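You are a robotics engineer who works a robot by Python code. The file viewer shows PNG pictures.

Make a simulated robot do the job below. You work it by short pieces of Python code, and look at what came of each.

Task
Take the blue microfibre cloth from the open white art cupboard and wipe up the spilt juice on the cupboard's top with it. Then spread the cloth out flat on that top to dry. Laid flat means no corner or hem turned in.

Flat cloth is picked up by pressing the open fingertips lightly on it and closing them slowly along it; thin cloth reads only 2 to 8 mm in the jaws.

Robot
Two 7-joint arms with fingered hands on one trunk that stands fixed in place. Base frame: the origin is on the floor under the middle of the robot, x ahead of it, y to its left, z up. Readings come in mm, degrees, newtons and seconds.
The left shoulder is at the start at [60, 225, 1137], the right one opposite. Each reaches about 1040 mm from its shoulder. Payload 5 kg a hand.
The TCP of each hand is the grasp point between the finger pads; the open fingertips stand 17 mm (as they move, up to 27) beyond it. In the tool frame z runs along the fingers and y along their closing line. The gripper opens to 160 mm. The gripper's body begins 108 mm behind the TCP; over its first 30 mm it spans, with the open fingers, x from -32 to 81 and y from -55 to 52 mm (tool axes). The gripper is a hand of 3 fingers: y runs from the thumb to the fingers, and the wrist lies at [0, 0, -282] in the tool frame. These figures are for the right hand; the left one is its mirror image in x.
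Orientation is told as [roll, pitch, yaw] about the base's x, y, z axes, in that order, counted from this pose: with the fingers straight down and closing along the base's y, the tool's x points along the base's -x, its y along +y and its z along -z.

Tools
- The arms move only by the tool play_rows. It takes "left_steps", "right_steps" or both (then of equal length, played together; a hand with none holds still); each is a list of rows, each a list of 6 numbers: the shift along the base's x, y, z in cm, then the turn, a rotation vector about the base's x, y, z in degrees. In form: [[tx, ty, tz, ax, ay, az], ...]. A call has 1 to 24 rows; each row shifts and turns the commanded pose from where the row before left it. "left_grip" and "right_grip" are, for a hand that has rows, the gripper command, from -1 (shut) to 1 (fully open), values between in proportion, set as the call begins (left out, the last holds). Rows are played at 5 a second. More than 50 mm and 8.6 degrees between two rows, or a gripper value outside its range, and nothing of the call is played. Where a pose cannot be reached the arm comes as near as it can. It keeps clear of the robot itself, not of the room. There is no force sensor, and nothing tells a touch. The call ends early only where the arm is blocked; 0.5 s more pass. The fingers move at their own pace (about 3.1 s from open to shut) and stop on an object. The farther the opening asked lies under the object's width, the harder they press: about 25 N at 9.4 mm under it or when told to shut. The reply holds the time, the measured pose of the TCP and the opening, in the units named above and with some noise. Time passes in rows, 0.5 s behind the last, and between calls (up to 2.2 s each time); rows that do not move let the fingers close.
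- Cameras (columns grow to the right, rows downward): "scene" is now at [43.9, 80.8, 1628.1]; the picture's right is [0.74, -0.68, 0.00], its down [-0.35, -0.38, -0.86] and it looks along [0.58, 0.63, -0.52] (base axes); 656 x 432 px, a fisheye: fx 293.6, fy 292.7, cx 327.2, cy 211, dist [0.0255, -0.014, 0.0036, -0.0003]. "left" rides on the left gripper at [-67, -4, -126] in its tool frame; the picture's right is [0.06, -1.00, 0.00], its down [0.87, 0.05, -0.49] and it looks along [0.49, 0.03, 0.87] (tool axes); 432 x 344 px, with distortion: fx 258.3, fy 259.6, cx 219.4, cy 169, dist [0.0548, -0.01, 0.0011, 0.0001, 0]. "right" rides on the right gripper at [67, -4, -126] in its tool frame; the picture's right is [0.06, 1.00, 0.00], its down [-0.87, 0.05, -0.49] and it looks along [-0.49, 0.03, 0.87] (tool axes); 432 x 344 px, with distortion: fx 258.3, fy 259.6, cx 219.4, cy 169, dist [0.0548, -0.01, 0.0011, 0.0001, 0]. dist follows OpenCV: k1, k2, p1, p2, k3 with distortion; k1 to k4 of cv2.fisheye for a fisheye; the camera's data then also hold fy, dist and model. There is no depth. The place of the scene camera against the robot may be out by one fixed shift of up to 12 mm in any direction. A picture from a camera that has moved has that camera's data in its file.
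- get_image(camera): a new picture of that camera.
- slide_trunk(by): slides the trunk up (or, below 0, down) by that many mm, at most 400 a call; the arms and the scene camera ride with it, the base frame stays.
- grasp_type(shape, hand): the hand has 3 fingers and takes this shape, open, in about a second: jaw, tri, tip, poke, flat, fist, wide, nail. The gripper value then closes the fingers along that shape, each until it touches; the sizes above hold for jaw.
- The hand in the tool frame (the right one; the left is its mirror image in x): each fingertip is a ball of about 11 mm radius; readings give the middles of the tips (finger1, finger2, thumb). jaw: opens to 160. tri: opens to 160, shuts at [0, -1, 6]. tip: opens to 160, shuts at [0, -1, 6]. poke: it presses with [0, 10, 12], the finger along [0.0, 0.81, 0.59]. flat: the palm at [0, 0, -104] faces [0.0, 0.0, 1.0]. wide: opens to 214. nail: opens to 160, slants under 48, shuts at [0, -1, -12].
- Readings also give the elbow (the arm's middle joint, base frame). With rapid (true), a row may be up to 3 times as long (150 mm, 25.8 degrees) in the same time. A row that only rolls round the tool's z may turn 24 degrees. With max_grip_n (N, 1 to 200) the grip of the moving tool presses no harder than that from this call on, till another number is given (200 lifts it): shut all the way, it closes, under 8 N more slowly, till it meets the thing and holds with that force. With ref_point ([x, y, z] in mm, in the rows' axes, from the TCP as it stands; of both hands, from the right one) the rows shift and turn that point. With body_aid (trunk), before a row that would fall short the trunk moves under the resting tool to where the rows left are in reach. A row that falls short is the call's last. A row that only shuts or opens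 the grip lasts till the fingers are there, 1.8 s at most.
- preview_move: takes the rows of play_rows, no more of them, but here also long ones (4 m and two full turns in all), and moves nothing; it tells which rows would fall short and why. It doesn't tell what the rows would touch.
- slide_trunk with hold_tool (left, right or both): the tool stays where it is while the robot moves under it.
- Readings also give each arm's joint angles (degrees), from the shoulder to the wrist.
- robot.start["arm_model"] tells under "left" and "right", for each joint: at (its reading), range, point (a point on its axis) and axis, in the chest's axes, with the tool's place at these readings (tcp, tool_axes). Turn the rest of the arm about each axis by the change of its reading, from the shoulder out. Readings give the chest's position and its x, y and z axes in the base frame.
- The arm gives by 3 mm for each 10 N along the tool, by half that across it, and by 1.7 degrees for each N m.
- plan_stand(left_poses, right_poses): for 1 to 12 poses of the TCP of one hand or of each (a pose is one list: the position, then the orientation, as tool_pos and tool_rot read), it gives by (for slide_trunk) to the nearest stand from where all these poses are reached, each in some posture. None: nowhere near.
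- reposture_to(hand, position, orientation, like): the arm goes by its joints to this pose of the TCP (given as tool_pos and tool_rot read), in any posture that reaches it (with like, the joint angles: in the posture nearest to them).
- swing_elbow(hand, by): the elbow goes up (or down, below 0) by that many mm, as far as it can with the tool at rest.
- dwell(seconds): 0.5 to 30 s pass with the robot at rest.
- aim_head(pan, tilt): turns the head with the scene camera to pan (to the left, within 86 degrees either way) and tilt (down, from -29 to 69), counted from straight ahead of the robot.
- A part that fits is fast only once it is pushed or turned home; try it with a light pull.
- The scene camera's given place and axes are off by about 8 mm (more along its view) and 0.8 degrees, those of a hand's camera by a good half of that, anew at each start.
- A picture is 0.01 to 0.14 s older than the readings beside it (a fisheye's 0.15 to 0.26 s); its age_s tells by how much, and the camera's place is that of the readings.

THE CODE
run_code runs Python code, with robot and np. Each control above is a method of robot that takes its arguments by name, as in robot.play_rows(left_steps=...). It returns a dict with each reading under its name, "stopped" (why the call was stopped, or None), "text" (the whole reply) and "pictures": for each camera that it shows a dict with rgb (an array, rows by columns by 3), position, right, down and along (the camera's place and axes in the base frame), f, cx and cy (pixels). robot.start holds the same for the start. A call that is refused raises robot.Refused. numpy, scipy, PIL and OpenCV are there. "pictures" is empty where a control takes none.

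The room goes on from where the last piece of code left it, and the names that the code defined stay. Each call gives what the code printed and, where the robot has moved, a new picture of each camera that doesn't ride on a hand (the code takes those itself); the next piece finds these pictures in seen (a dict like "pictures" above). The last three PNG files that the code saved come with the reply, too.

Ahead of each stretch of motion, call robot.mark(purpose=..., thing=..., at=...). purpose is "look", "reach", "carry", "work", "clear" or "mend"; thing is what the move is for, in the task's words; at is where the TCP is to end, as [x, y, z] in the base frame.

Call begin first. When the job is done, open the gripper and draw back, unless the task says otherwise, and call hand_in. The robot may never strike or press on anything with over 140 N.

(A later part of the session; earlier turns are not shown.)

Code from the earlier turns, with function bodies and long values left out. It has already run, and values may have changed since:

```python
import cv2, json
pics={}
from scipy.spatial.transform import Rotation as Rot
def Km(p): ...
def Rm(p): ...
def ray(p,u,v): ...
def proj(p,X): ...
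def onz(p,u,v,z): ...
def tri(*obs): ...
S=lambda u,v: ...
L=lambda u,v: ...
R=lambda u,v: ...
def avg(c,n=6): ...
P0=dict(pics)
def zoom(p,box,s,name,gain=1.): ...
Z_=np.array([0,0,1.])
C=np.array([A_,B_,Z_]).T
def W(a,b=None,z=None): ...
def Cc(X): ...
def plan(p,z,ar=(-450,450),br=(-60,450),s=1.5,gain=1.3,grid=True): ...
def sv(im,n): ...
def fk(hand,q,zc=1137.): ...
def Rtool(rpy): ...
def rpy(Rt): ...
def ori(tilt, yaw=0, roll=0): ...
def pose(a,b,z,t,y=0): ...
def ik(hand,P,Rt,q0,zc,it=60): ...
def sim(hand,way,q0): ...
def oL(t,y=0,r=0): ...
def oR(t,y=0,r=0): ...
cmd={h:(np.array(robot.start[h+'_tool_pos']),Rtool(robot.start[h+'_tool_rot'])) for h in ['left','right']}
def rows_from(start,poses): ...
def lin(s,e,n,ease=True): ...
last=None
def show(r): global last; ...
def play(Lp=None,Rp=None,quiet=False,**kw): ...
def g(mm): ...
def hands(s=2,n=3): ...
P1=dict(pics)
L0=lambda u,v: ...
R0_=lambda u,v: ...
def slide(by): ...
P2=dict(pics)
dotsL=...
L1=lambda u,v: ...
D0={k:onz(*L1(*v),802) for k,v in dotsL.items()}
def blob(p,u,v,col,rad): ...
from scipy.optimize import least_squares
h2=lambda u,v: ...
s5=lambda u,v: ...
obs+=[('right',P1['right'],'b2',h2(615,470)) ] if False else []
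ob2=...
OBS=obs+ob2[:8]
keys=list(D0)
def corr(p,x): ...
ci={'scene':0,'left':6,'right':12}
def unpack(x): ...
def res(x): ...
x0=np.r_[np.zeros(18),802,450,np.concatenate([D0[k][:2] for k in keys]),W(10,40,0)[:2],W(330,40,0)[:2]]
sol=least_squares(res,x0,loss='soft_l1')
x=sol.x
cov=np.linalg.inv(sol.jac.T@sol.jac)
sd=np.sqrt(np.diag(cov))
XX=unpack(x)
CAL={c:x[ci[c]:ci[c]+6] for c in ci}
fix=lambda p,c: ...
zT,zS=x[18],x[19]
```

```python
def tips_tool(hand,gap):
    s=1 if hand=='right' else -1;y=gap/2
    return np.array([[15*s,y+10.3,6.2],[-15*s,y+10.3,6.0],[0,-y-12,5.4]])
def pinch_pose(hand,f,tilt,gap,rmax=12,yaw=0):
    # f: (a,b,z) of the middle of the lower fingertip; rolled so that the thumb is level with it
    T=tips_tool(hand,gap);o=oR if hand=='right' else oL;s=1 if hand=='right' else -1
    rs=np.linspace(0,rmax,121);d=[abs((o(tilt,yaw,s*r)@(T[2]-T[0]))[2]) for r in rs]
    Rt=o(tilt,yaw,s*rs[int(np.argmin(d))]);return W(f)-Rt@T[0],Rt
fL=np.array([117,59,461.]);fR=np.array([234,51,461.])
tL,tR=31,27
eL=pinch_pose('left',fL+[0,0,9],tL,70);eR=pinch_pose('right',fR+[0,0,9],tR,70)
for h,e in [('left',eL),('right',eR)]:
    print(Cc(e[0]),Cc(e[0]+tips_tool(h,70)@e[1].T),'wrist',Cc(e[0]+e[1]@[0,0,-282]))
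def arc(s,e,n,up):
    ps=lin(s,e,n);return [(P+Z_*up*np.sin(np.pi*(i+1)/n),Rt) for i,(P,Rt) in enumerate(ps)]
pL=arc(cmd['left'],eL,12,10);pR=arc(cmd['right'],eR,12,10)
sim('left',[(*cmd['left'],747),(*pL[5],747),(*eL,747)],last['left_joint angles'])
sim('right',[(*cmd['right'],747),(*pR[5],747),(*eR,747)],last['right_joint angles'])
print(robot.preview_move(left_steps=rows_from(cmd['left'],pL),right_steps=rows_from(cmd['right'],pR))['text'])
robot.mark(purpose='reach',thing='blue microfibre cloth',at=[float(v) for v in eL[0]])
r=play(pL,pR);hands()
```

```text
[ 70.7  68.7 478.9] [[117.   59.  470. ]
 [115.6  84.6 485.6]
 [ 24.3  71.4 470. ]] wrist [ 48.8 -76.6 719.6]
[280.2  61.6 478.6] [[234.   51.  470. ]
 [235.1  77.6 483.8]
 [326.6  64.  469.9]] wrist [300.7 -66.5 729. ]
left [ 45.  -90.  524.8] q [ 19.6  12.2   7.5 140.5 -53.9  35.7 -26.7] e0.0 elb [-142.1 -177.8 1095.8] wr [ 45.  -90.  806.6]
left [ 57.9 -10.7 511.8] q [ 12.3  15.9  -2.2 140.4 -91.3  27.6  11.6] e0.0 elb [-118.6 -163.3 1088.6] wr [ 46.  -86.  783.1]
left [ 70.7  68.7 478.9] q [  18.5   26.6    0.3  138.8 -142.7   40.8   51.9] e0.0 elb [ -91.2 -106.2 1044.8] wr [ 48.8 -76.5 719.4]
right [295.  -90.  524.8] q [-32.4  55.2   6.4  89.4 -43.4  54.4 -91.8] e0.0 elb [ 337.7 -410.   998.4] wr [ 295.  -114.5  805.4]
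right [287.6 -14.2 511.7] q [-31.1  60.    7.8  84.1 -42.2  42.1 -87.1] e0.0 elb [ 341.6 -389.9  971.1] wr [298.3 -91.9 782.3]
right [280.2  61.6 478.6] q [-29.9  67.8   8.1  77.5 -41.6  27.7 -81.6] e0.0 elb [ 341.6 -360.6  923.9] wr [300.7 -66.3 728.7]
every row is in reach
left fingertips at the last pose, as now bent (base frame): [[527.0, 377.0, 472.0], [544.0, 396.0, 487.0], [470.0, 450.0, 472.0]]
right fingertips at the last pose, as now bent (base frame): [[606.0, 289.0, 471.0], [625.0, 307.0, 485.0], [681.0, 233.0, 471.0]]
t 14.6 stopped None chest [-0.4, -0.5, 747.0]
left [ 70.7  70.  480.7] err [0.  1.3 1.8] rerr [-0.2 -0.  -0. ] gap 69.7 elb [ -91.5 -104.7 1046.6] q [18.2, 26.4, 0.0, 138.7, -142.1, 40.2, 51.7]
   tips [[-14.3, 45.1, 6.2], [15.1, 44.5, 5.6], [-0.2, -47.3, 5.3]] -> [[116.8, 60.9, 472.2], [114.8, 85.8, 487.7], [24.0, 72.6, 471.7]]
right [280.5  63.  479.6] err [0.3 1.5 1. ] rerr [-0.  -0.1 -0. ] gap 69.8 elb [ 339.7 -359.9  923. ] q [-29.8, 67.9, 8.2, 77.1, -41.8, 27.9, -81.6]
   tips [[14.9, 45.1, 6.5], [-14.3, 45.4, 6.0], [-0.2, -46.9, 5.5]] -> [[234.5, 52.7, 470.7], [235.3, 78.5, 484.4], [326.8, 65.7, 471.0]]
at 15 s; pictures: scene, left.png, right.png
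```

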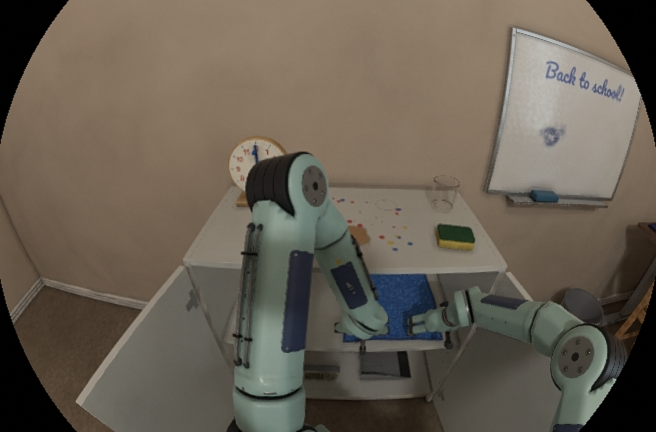

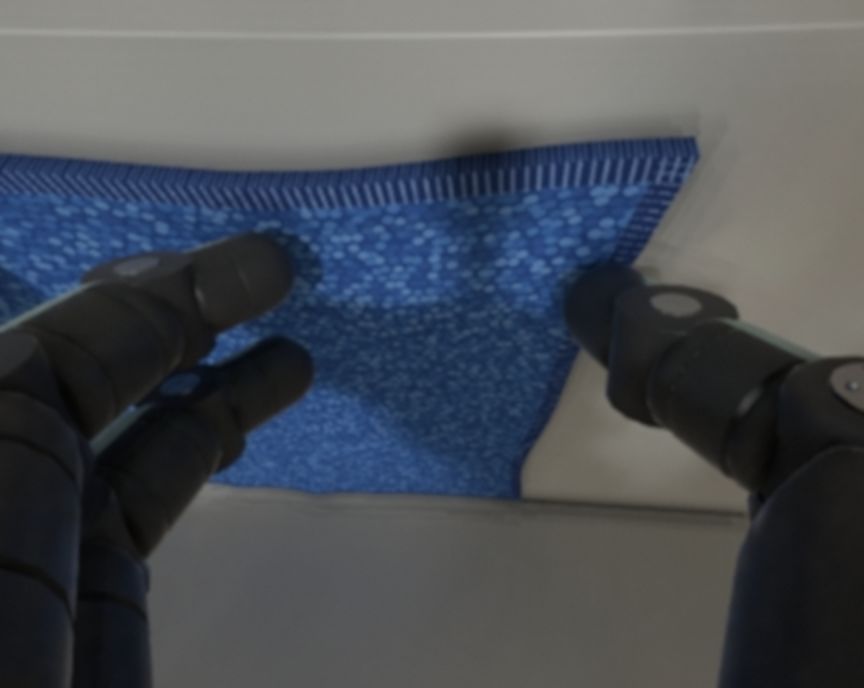

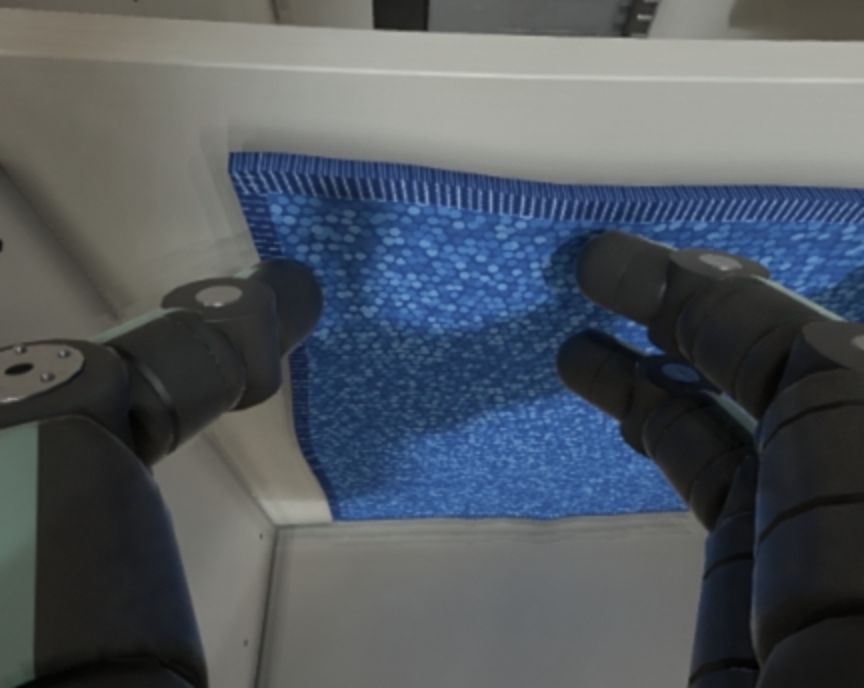

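```python
P3=dict(pics)
for n,o in dict(FLtop=((fix(P3['left'],'left'),*h2(699,156)),(fix(P2['left'],'left'),*h2(516,476)),(fix(P1['left'],'left'),*h2(474,234))),FRtop=((fix(P3['right'],'right'),*h2(229,172)),(fix(P2['right'],'right'),*h2(352,436)),(fix(P1['right'],'right'),*h2(401,194)))).items():
    X,e=tri(*o);print(n,Cc(X),e)
for z in [448,452]:
  print(z,[Cc(onz(fix(P3['left'],'left'),*h2(*uv),z)) for uv in [(699,156),(697,138),(521,499),(230,485)]],[Cc(onz(fix(P3['right'],'right'),*h2(*uv),z)) for uv in [(229,172),(229,153),(334,521),(680,512),(275,526)]])
sv(np.hstack([plan(fix(P3['left'],'left'),452,ar=(-30,200),br=(0,420),s=2.2,gain=1.6),plan(fix(P3['right'],'right'),452,ar=(170,400),br=(0,420),s=2.2,gain=1.3)]),'a.png')
```

```text
FLtop [ 12.1  35.7 455.4] [0.3 0.5 0.2]
FRtop [335.1  34.1 451.3] [2.2 1.6 0.7]
448 [array([  8.1,  42.4, 448. ]), array([ 10.4,  37.4, 448. ]), array([ 19.7, 391.7, 448. ]), array([264.8, 390.6, 448. ])] [array([336.6,  39.6, 448. ]), array([334.9,  33.8, 448. ]), array([348.4, 381.2, 448. ]), array([ 56.9, 390.4, 448. ]), array([395.8, 387.5, 448. ])]
452 [array([ 10.1,  38.9, 452. ]), array([ 12.3,  34.1, 452. ]), array([ 21.2, 374.4, 452. ]), array([256.6, 373.3, 452. ])] [array([335. ,  36.4, 452. ]), array([333.4,  30.8, 452. ]), array([346.4, 366. , 452. ]), array([ 65.2, 374.9, 452. ]), array([392.2, 372.1, 452. ])]
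at 15 s; pictures: a.png
```

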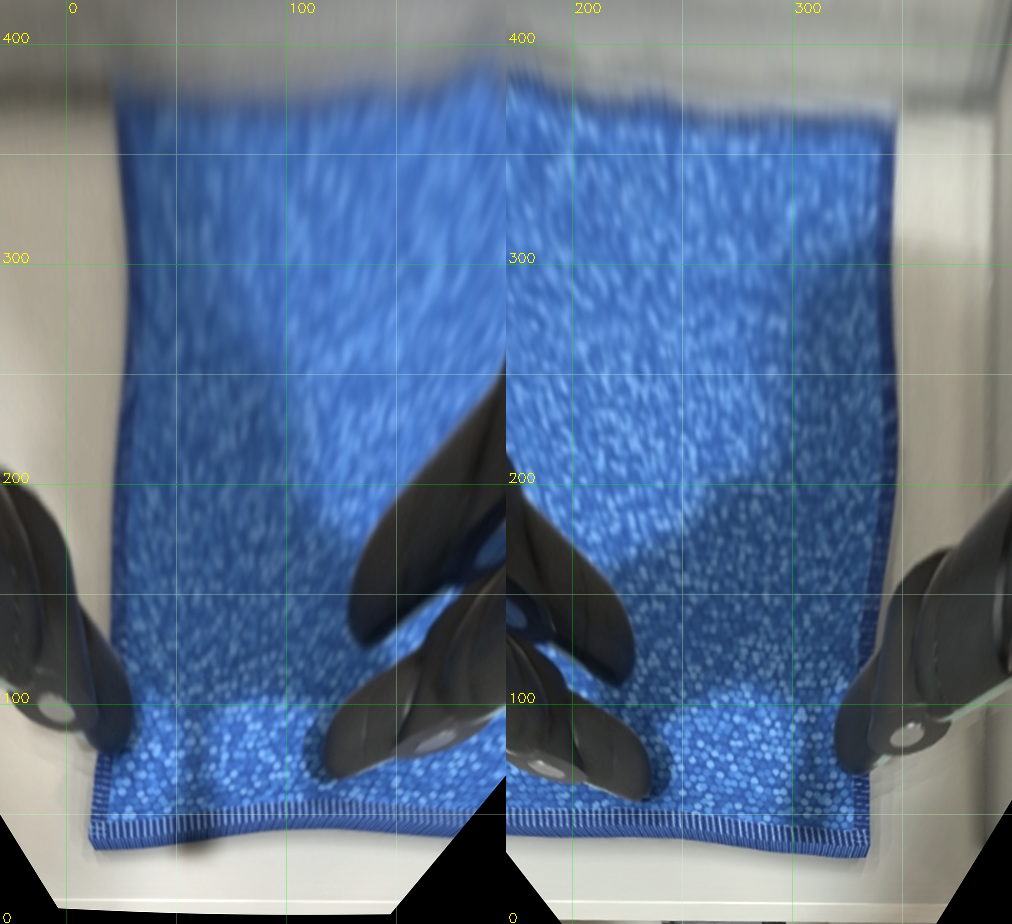

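```python
fL=np.array([119,59,461.]);fR=np.array([230,51,461.5])
eL=pinch_pose('left',fL,tL,70);eR=pinch_pose('right',fR,tR,70)
robot.mark(purpose='reach',thing='blue microfibre cloth',at=[float(v) for v in eL[0]])
r=play(lin(cmd['left'],eL,4),lin(cmd['right'],eR,4));hands()
```

```text
t 15.9 stopped None chest [-0.6, -0.7, 747.0]
left [ 71.8  67.9 471.9] err [-0.9 -0.8  2. ] rerr [-0.1  0.3  0.1] gap 69.5 elb [ -84.2 -101.  1039. ] q [18.5, 27.8, 0.2, 138.5, -143.6, 41.6, 52.5]
   tips [[-14.3, 45.1, 6.2], [15.1, 44.5, 5.6], [-0.2, -47.3, 5.3]] -> [[117.9, 58.8, 463.1], [115.9, 83.7, 478.6], [25.1, 70.4, 463.2]]
right [277.7  61.9 472.3] err [1.5 0.4 2.2] rerr [ 0.2 -0.2  0. ] gap 69.9 elb [ 337.7 -356.2  921.7] q [-30.4, 68.5, 7.5, 77.5, -41.9, 26.7, -80.4]
   tips [[14.9, 45.1, 6.5], [-14.3, 45.4, 6.0], [-0.2, -46.9, 5.5]] -> [[231.7, 51.6, 463.3], [232.5, 77.3, 477.1], [324.0, 64.6, 463.8]]
at 16 s; pictures: scene, left.png, right.png
```

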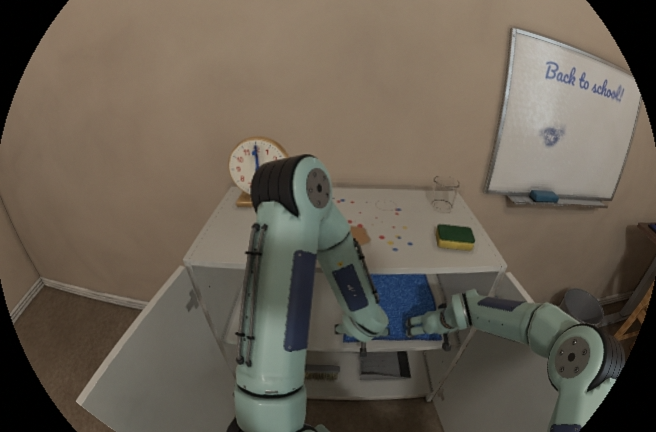

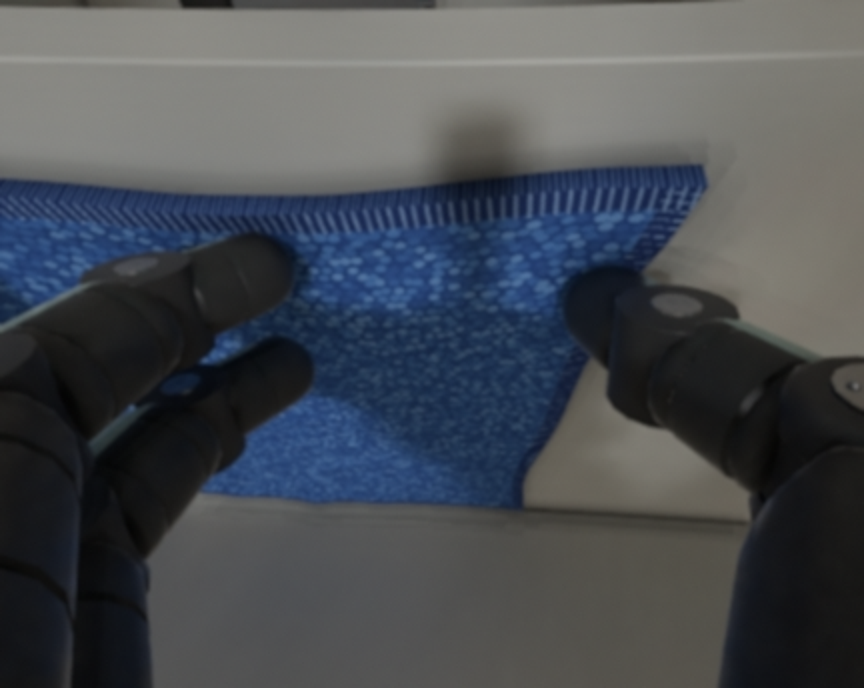

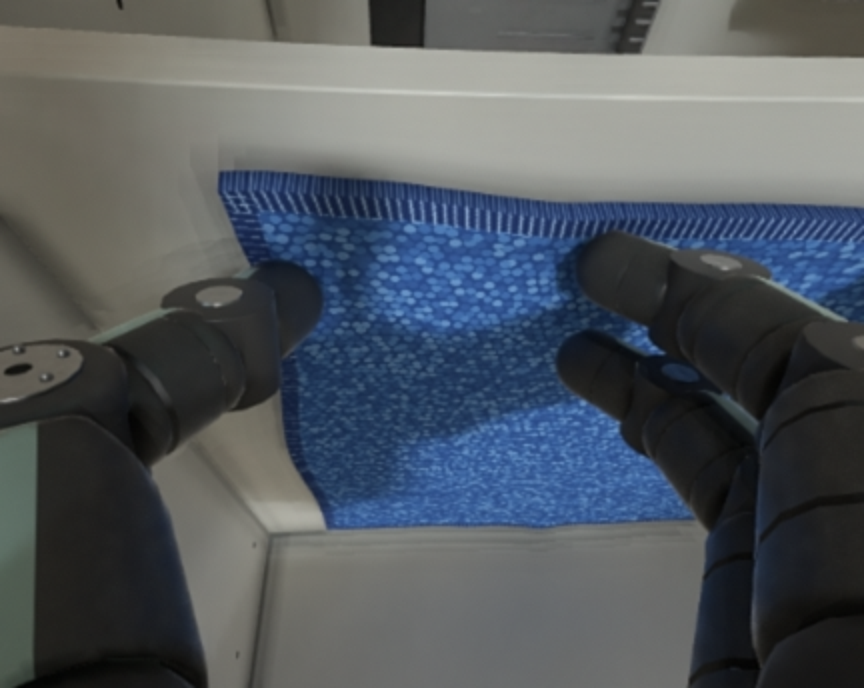

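```python
P4=dict(pics)
def tipshift(pa,pb,c):
    out=[]
    boxes={'left':[(100,122,140,160),(305,145,365,195),(115,175,150,200)],'right':[(295,122,335,155),(85,140,140,190),(283,172,320,200)]}[c]
    for b in boxes:
        A=cv2.cvtColor(pa['rgb'],cv2.COLOR_RGB2GRAY).astype(np.float32);B=cv2.cvtColor(pb['rgb'],cv2.COLOR_RGB2GRAY).astype(np.float32)
        out.append(b)
    return out
fL[2]-=2.;fR[2]-=2.5
eL=pinch_pose('left',fL,tL,70);eR=pinch_pose('right',fR,tR,70)
r=play(lin(cmd['left'],eL,2),lin(cmd['right'],eR,2));hands()
P5=dict(pics)
sv(cv2.resize(np.vstack([np.hstack([P['left']['rgb'][100:210,70:380]*2 for P in (P3,)]) ,P4['left']['rgb'][100:210,70:380]*2,P5['left']['rgb'][100:210,70:380]*2]),None,fx=3,fy=3,interpolation=cv2.INTER_CUBIC),'a.png')
```

```text
t 16.8 stopped None chest [-0.9, -0.8, 747.0]
left [ 71.8  67.8 471.4] err [-0.9 -0.9  3.5] rerr [0.  0.3 0.2] gap 69.4 elb [ -84.7  -98.9 1036.2] q [18.4, 28.0, 0.2, 138.5, -143.7, 41.8, 52.6]
   tips [[-14.3, 45.1, 6.2], [15.1, 44.5, 5.6], [-0.2, -47.3, 5.3]] -> [[117.8, 58.9, 462.6], [115.8, 83.7, 478.2], [25.0, 70.2, 462.7]]
right [277.   61.8 472.6] err [0.9 0.3 5. ] rerr [ 0.3 -0.4 -0.1] gap 69.9 elb [ 335.9 -359.9  920.9] q [-30.6, 68.4, 7.3, 77.6, -41.9, 26.4, -80.0]
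   tips [[14.6, 46.0, 5.8], [-14.3, 45.4, 6.0], [-0.2, -46.9, 5.5]] -> [[230.2, 51.6, 464.2], [231.9, 77.4, 477.2], [323.4, 64.5, 464.3]]
at 17 s; pictures: scene, left.png, right.png, a.png
```

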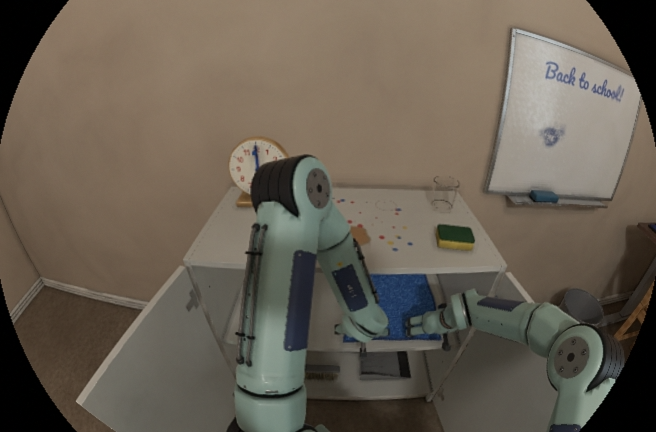

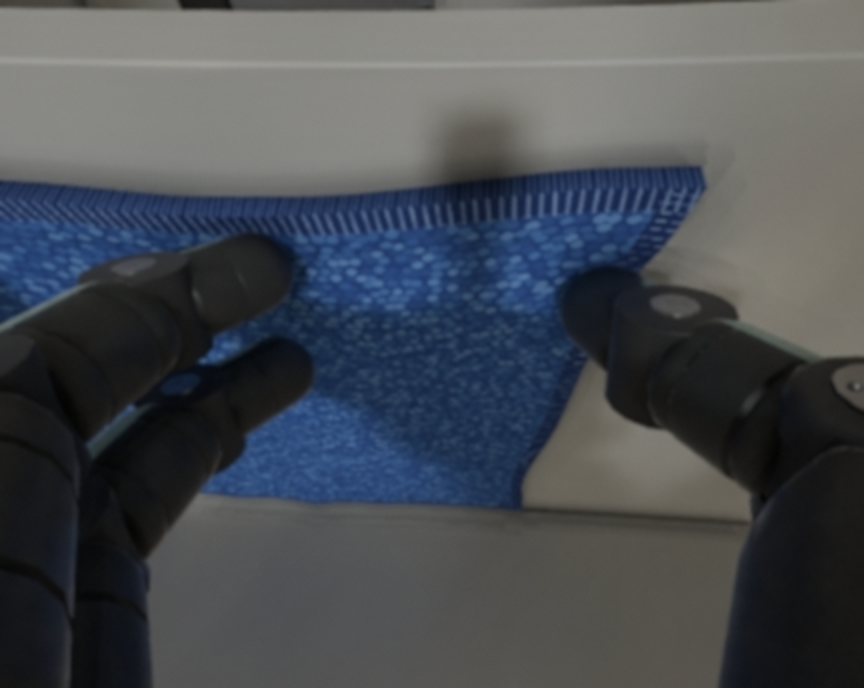

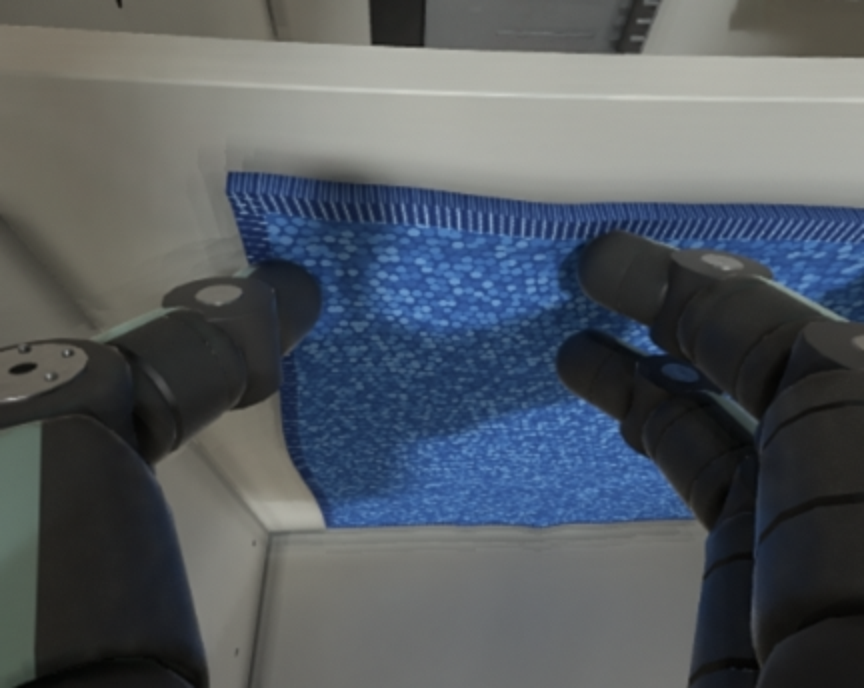

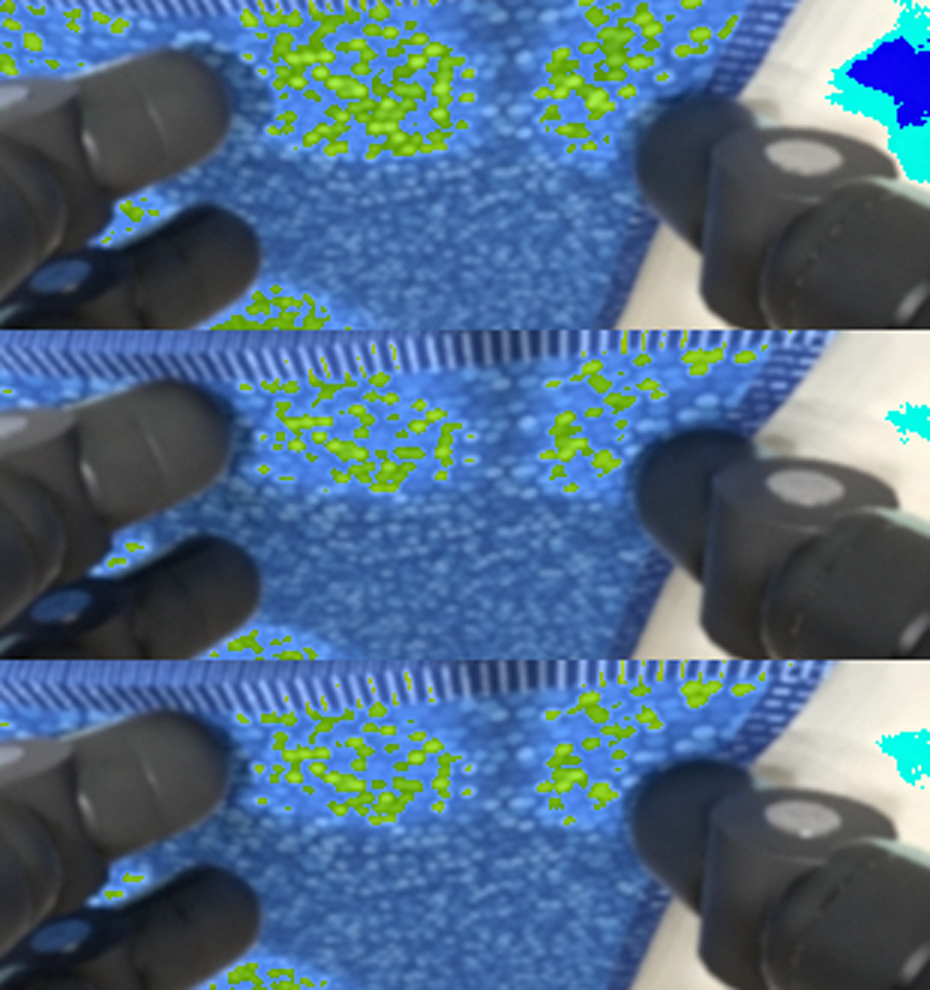

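```python
fL[2]=459.2;fR[2]=460.
robot.mark(purpose='reach',thing='blue microfibre cloth',at=[float(v) for v in pinch_pose('left',fL,tL,5)[0]])
gs=[62,53,44,36]
r=play([pinch_pose('left',fL,tL,x) for x in gs],[pinch_pose('right',fR,tR,x) for x in gs],left_grip=g(36),right_grip=g(36));hands()
```

```text
t 18.1 stopped None chest [-0.6, -0.7, 746.9]
left [ 90.5  69.5 470.9] err [1.3 0.9 2.8] rerr [ 0.2 -0.1 -0.1] gap 30.3 elb [ -88.7  -93.2 1033.4] q [20.3, 28.7, 2.7, 138.2, -147.7, 41.7, 57.1]
   tips [[-15.0, 25.7, 5.0], [14.4, 16.1, 2.9], [0.0, -15.5, 0.4]] -> [[117.6, 59.2, 462.7], [105.7, 83.3, 478.1], [75.2, 69.8, 468.3]]
right [258.1  62.4 470.8] err [-1.6  0.8  2.2] rerr [ 0.  -0.1  0. ] gap 24.8 elb [ 342.4 -357.3  918.2] q [-29.5, 68.8, 9.7, 77.8, -40.8, 26.4, -80.4]
   tips [[15.8, 18.2, 4.0], [-15.2, 15.4, 2.2], [-0.6, -13.0, 0.0]] -> [[238.7, 50.1, 462.5], [243.4, 76.9, 477.7], [271.0, 62.9, 469.4]]
at 19 s; pictures: scene, left.png, right.png
```

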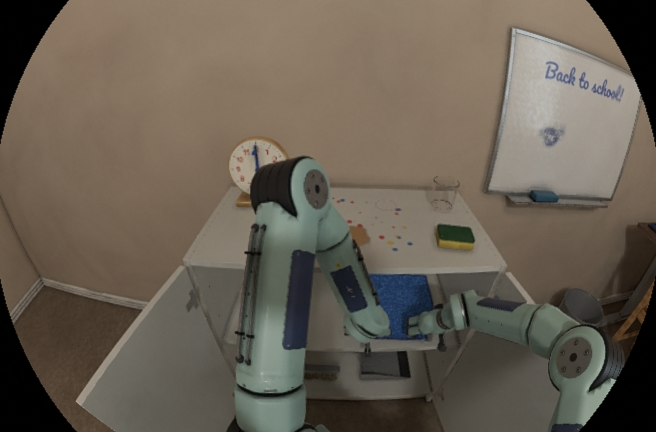

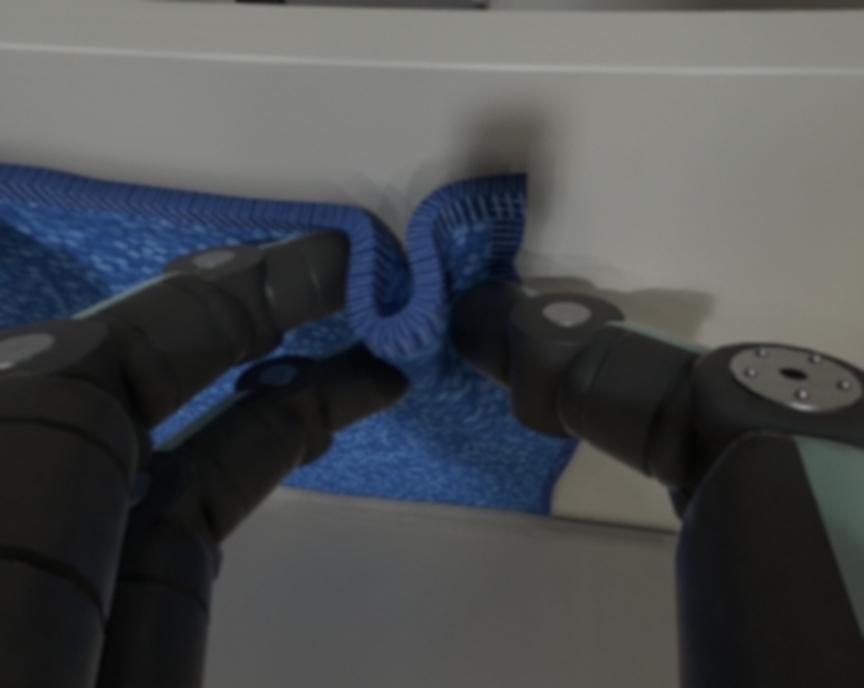

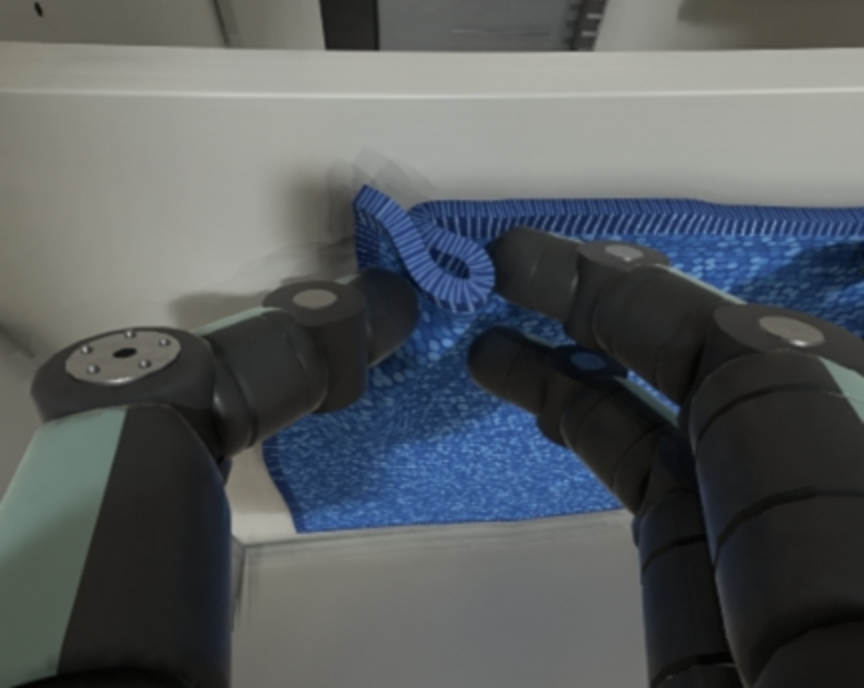

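```python
def shift(p,d): return (p[0]+C@np.array(d,float),p[1])
r=play([shift(cmd['left'],[2,0,-.5]),shift(cmd['left'],[4,0,-1])]+[shift(cmd['left'],[4,0,-1])]*2,[shift(cmd['right'],[-1,0,-1]),shift(cmd['right'],[-2,0,-1.5])]+[shift(cmd['right'],[-2,0,-1.5])]*2,left_grip=-1,right_grip=-1);hands()
```

```text
t 20.0 stopped None chest [-0.9, -0.8, 747.0]
left [ 95.7  68.6 472.4] err [ 2.6 -0.1  5.3] rerr [ 0.2 -0.8 -0.3] gap 12.4 elb [ -86.2  -96.  1031.2] q [20.2, 28.9, 3.2, 137.9, -147.5, 41.7, 57.4]
   tips [[-15.0, 14.4, 3.8], [15.5, 10.9, 3.9], [-0.1, -7.6, 0.2]] -> [[111.6, 57.6, 463.8], [105.9, 83.8, 478.7], [88.3, 68.6, 471.0]]
right [253.1  63.  471. ] err [-4.6  1.5  3.9] rerr [0.1 0.5 0. ] gap 10.6 elb [ 340.4 -359.1  917.3] q [-29.4, 68.9, 10.2, 77.7, -40.5, 26.4, -80.5]
   tips [[15.0, 13.8, 5.0], [-14.9, 10.9, 4.8], [-0.6, -6.8, 0.8]] -> [[237.8, 51.9, 461.7], [242.6, 78.5, 475.0], [259.7, 63.9, 469.6]]
at 20 s; pictures: scene, left.png, right.png
```

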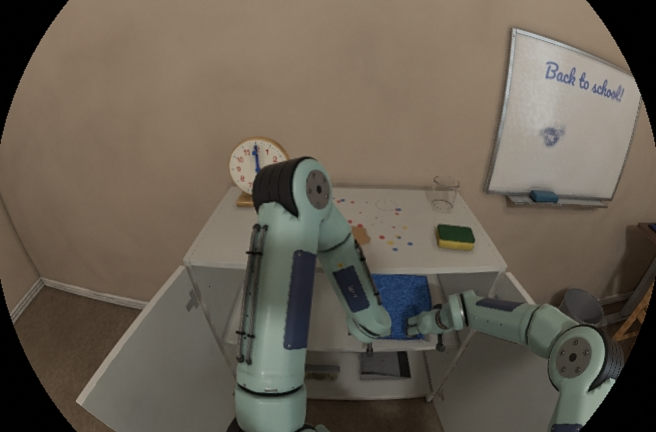

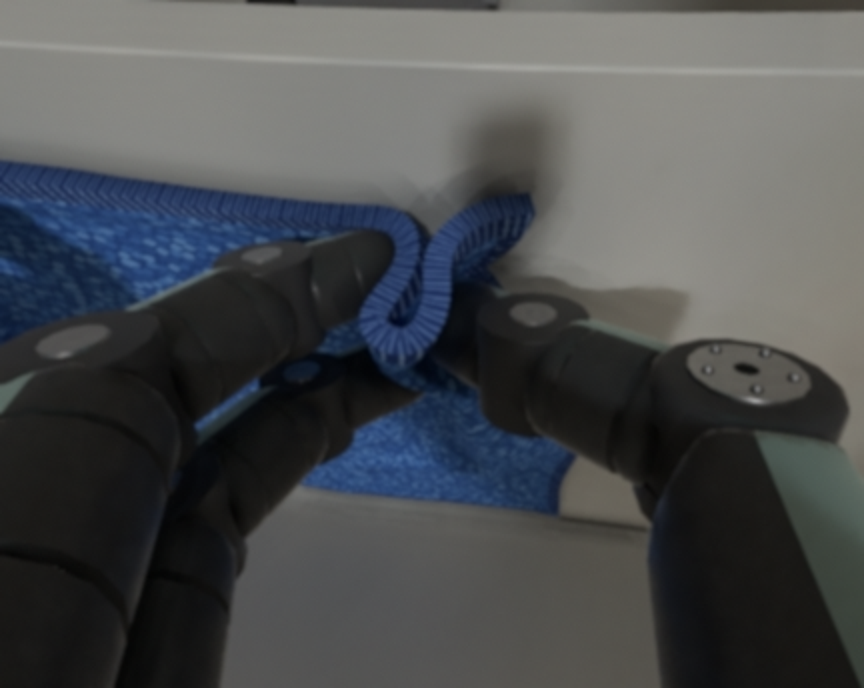

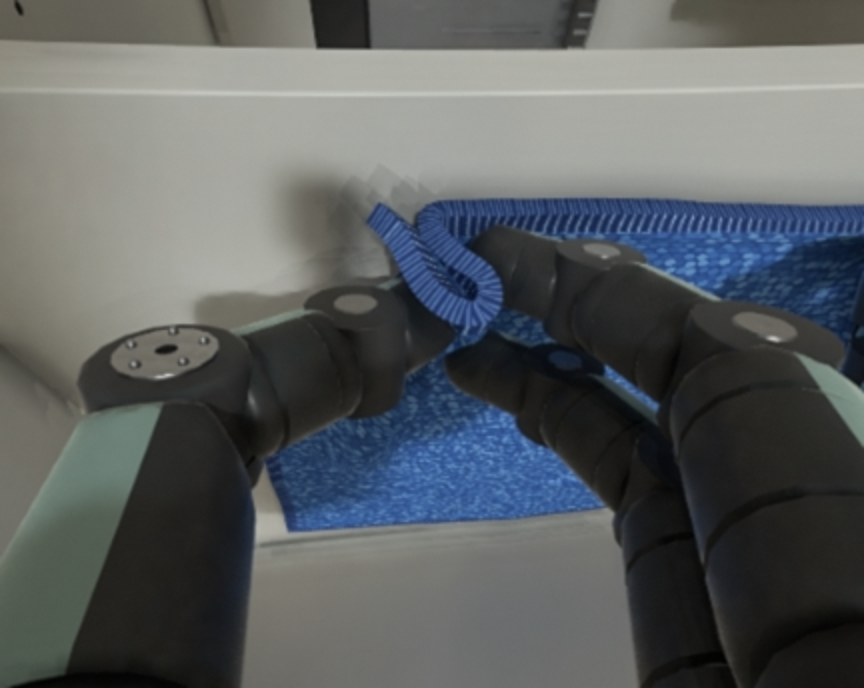

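```python
print(Cc(cmd['left'][0]),Cc(cmd['right'][0]))
eL=(W(92,-80,530),oL(2,0,-9));eR=(W(247,-80,530),oR(15,0,9))
def path(s,e,n,up=0,pw=1):
    ps=lin(s,e,n);return [(P+Z_*up*np.sin(np.pi*((i+1)/n)**pw),Rt) for i,(P,Rt) in enumerate(ps)]
pL=path(cmd['left'],eL,13,15,.6);pR=path(cmd['right'],eR,13,15,.6)
for p_ in pL: print(Cc(p_[0]),Cc(p_[0]+p_[1]@[0,0,-282]))
print(robot.preview_move(left_steps=rows_from(cmd['left'],pL),right_steps=rows_from(cmd['right'],pR))['text'])
robot.mark(purpose='carry',thing='blue microfibre cloth',at=[float(v) for v in eR[0]])
r=play(pL,pR);hands()
```

```text
[ 93.1  68.7 467.1] [257.7  61.6 467.1]
[ 93.1  61.9 479.3] [ 58.  -77.7 721.8]
[ 93.   53.  486.5] [ 57.1 -79.2 733. ]
[ 92.9  42.2 492.8] [ 56.  -80.7 743.9]
[ 92.8  29.7 498.5] [ 54.9 -82.3 754.5]
[ 92.7  16.1 504. ] [ 53.8 -83.8 764.8]
[ 92.6   1.7 509.2] [ 52.6 -85.2 774.5]
[ 92.5 -13.  514.1] [ 51.5 -86.3 783.3]
[ 92.4 -27.4 518.4] [ 50.6 -87.3 790.8]
[ 92.3 -41.1 522.3] [ 49.8 -88.1 797. ]
[ 92.2 -53.5 525.4] [ 49.1 -88.7 801.9]
[ 92.1 -64.3 527.8] [ 48.6 -89.2 805.3]
[ 92.1 -73.2 529.3] [ 48.2 -89.6 807.4]
[ 92. -80. 530.] [ 47.9 -89.8 808.4]
every row is in reach
left fingertips at the last pose, as now bent (base frame): [[412.0, 274.0, 529.0], [431.0, 298.0, 529.0], [406.0, 301.0, 530.0]]
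right fingertips at the last pose, as now bent (base frame): [[503.0, 188.0, 524.0], [526.0, 206.0, 533.0], [528.0, 182.0, 529.0]]
t 23.2 stopped None chest [-0.3, -0.5, 746.9]
left [ 90.4 -79.1 530.7] err [-1.6  0.9  0.7] rerr [-0.1 -0.2 -0. ] gap 4.0 elb [-143.  -178.6 1092.8] q [22.0, 12.1, 10.4, 140.2, -49.3, 25.7, -25.3]
   tips [[-15.2, 12.1, 6.9], [16.2, 10.3, 6.3], [0.5, -10.1, 3.1]] -> [[103.5, -94.1, 525.3], [101.5, -62.7, 526.7], [80.9, -78.5, 526.0]]
right [247.3 -79.3 531.6] err [0.3 0.7 1.6] rerr [-0.   0.2 -0.1] gap 6.6 elb [ 364.2 -430.1 1006. ] q [-27.2, 52.2, 13.2, 98.2, -39.1, 37.4, -83.7]
   tips [[14.8, 12.5, 4.7], [-15.1, 9.5, 4.9], [0.2, -8.1, 1.0]] -> [[233.6, -92.4, 525.3], [237.8, -63.4, 532.3], [255.1, -79.2, 529.3]]
at 23 s; pictures: scene, left.png, right.png
```

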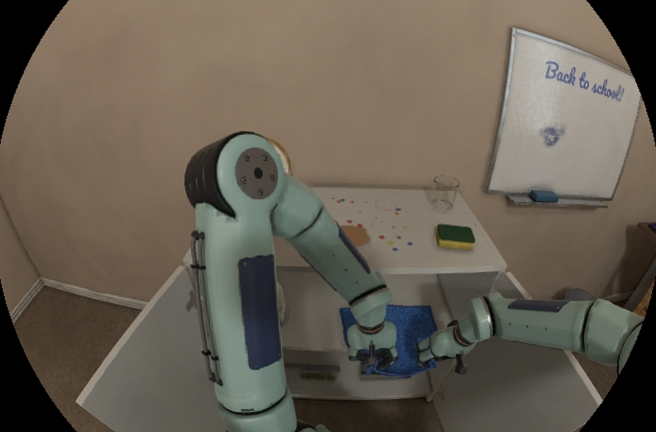

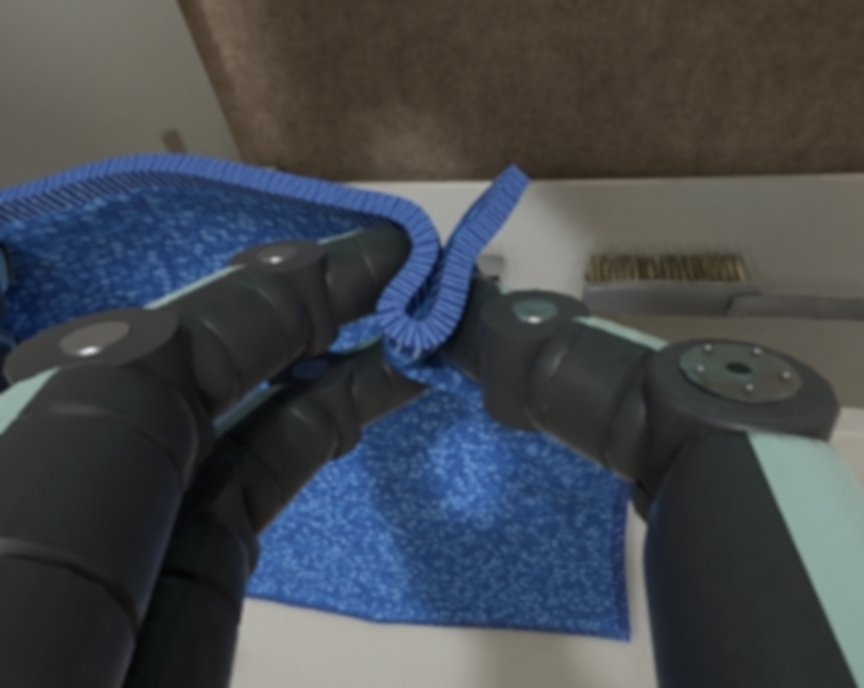

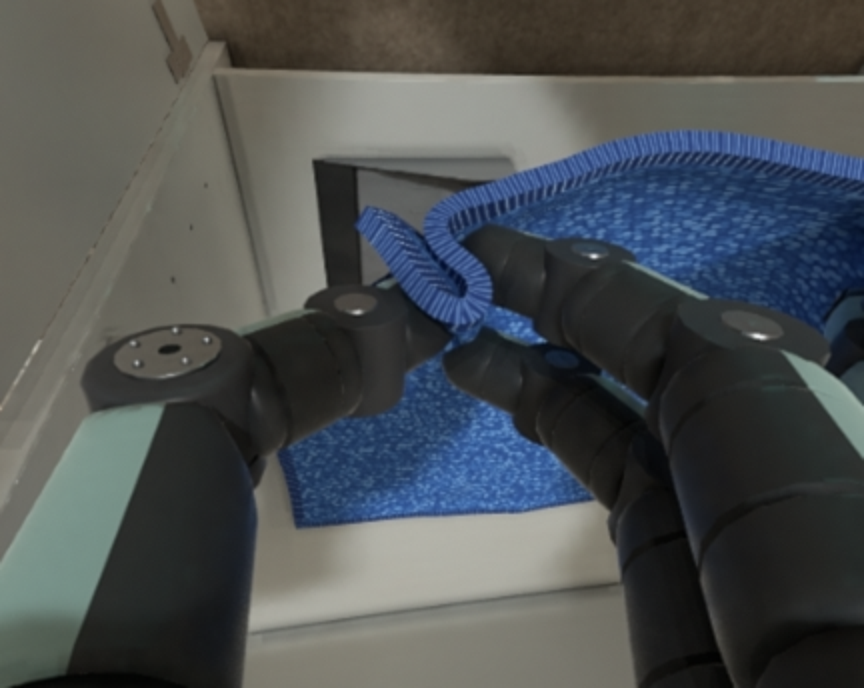

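```python
robot.mark(purpose='carry',thing='blue microfibre cloth',at=[float(v) for v in W(247,-80,900)])
r=slide(370);hands()
pics['scene']=avg('scene');zoom(pics['scene'],(240,230,520,432),4,'a.png',1.5)
```

```text
t 28.0 stopped None chest [0.5, 0.1, 1117.1]
left [ 91.1 -79.7 899.8] err [-0.9  0.3 -0.4] rerr [-0.2 -0.2 -0.1] gap 4.0 elb [-143.8 -175.9 1465.1] q [21.1, 12.3, 9.4, 140.2, -48.9, 25.4, -25.6]
   tips [[-15.2, 12.1, 6.9], [16.2, 10.3, 6.3], [0.5, -10.1, 3.1]] -> [[104.2, -94.7, 894.4], [102.2, -63.3, 895.7], [81.6, -79.1, 895.1]]
right [246.4 -79.1 898.8] err [-0.6  0.9 -1.4] rerr [-0.1  0.2 -0.1] gap 6.6 elb [ 361.7 -428.9 1378.4] q [-27.7, 52.2, 12.5, 98.1, -38.1, 37.2, -84.4]
   tips [[14.8, 12.5, 4.7], [-15.1, 9.5, 4.9], [0.2, -8.1, 1.0]] -> [[232.8, -92.2, 892.6], [236.9, -63.3, 899.5], [254.3, -79.1, 896.5]]
at 29 s; pictures: scene, left.png, right.png, a.png
```

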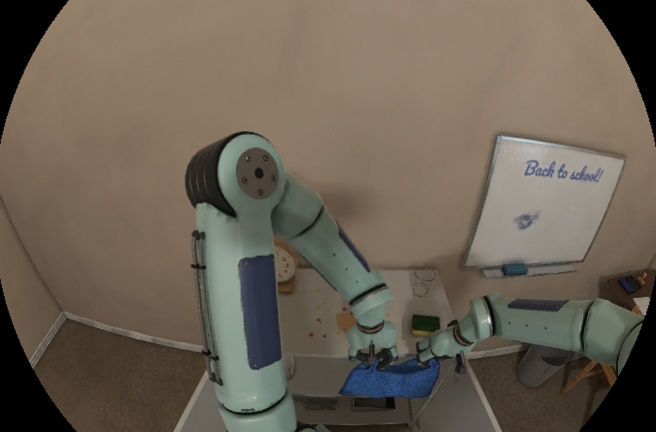

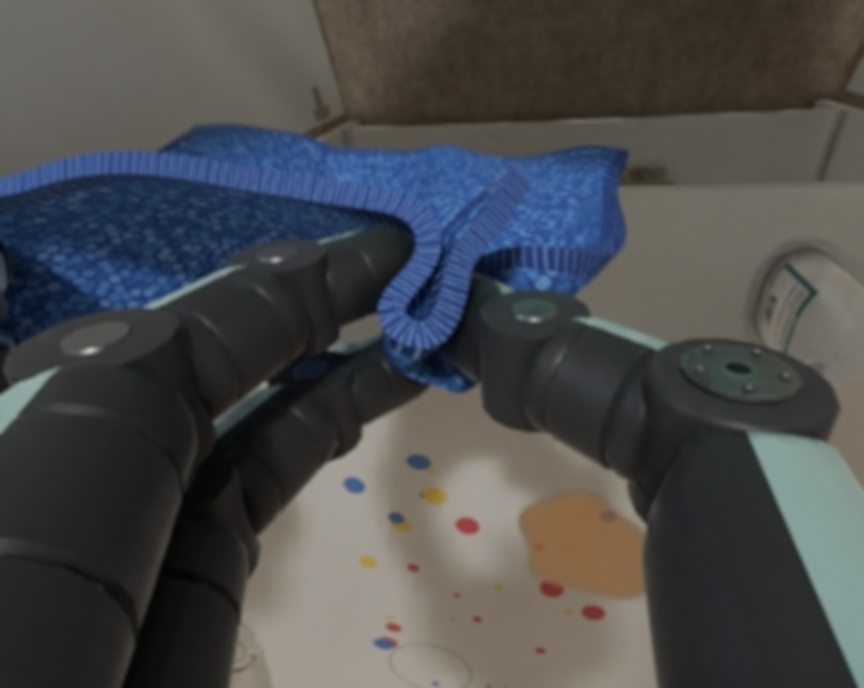

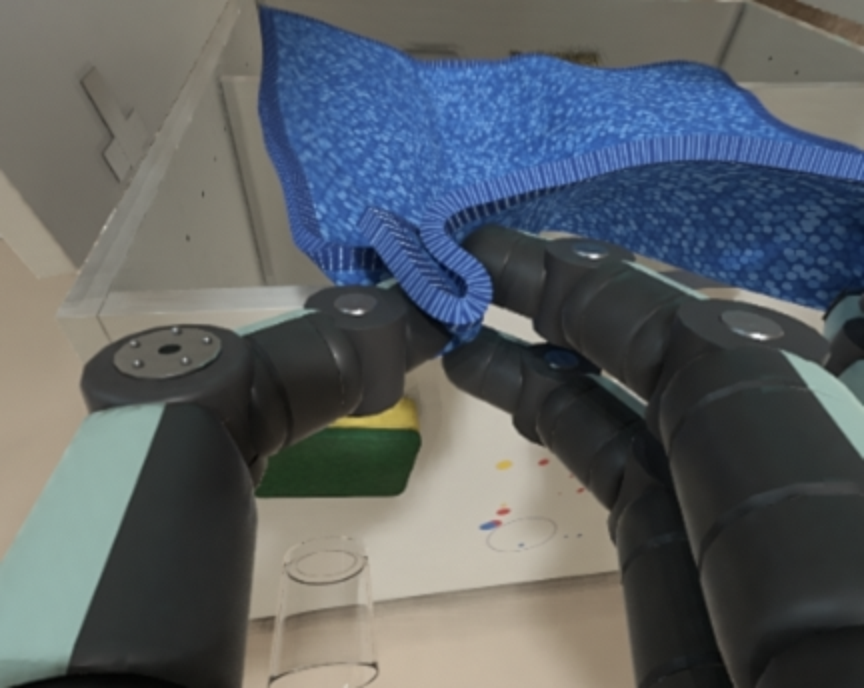

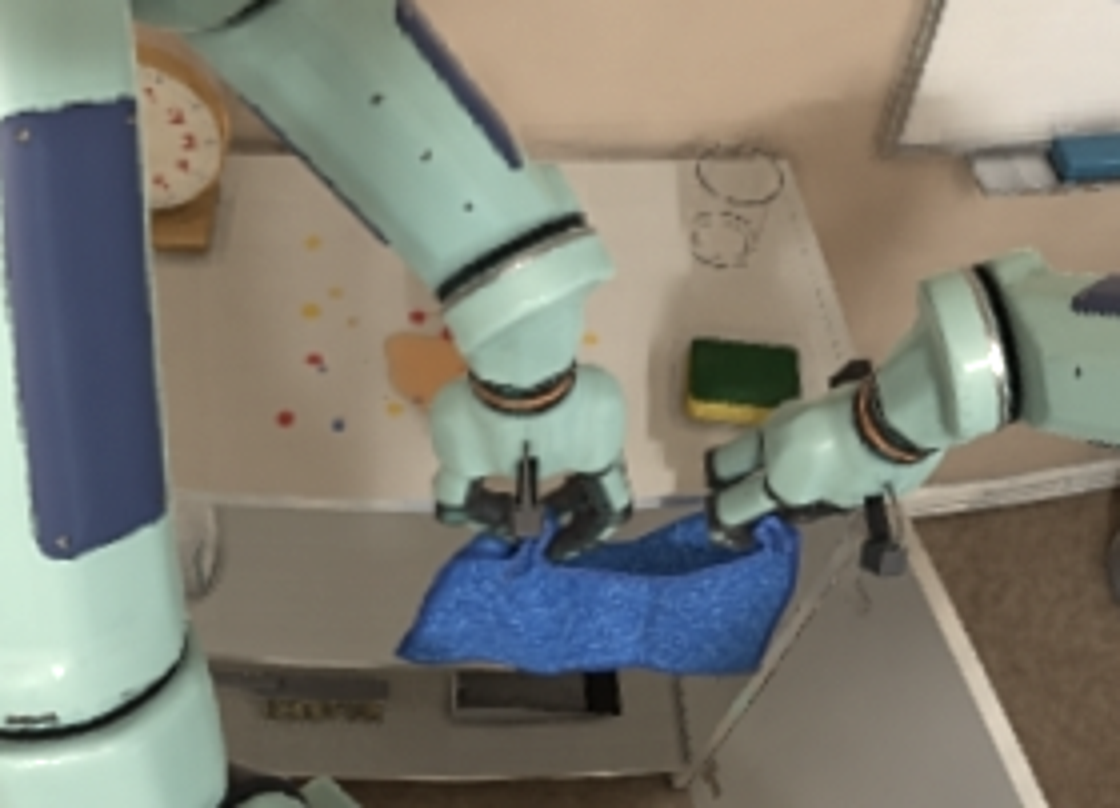

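```python
from scipy.interpolate import CubicSpline
from scipy.spatial.transform import Slerp
def spl(s,ways,n,ease=.5,ts=None):
    Ps=np.array([s[0]]+[w[0] for w in ways]);
    if ts is None:
        d=np.r_[0,np.cumsum(np.linalg.norm(np.diff(Ps,axis=0),axis=1))];ts=d/d[-1]
    cs=CubicSpline(ts,Ps,bc_type='natural');sl=Slerp(ts,Rot.from_matrix([s[1]]+[w[1] for w in ways]))
    u=np.arange(1,n+1)/n;u=np.clip((1-ease)*u+ease*(.5-.5*np.cos(np.pi*u)),0,1)
    return [(cs(t),sl(t).as_matrix()) for t in u]
ts=[0,.35,.7,1]
pL=spl(cmd['left'],[(W(-25,-50,898),oL(3,0,-9)),(W(-125,-5,885),oL(8,0,-9)),(W(-152,68,850),oL(15,0,-9))],17,ts=ts)
pR=spl(cmd['right'],[(W(130,-50,898),oR(22,0,9)),(W(30,-5,882),oR(31,0,9)),(W(3,70,840),oR(40,0,10))],17,ts=ts)
print(robot.preview_move(left_steps=rows_from(cmd['left'],pL+[(W(-170,185,830),oL(15,0,-9))]),right_steps=rows_from(cmd['right'],pR+[(W(-15,190,820),oR(40,0,10))]))['text'])
robot.mark(purpose='carry',thing='blue microfibre cloth',at=[float(v) for v in pR[-1][0]])
r=play(pL,pR);hands()
pics['scene']=avg('scene');zoom(pics['scene'],(240,230,520,432),4,'a.png',1.5)
```

```text
every row is in reach
left fingertips at the last pose, as now bent (base frame): [[413.0, 649.0, 823.0], [431.0, 672.0, 830.0], [406.0, 675.0, 826.0]]
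right fingertips at the last pose, as now bent (base frame): [[510.0, 568.0, 809.0], [530.0, 580.0, 828.0], [532.0, 559.0, 818.0]]
t 33.9 stopped None chest [0.4, -0.0, 1116.8]
left [-152.1   68.1  850.2] err [-0.1  0.1  0.2] rerr [-0.2 -0.1 -0.1] gap 4.0 elb [-232.4 -158.5 1435. ] q [62.7, 13.6, 6.9, 131.4, -4.8, 6.6, -101.7]
   tips [[-14.8, 11.4, 6.1], [16.2, 10.3, 6.3], [0.5, -10.1, 3.1]] -> [[-139.3, 55.3, 842.4], [-141.6, 85.4, 849.9], [-161.6, 69.4, 845.8]]
right [  1.6  69.1 840.3] err [-1.4 -0.9  0.3] rerr [-0.1  0.   0.3] gap 6.6 elb [  87.  -356.2 1302.2] q [-68.7, 75.7, -14.9, 84.0, -29.6, -2.5, -36.9]
   tips [[14.9, 10.8, 5.2], [-15.1, 9.5, 4.9], [0.2, -8.1, 1.0]] -> [[-11.4, 60.9, 828.8], [-6.8, 83.8, 847.8], [9.4, 69.6, 838.0]]
at 35 s; pictures: scene, left.png, right.png, a.png
```

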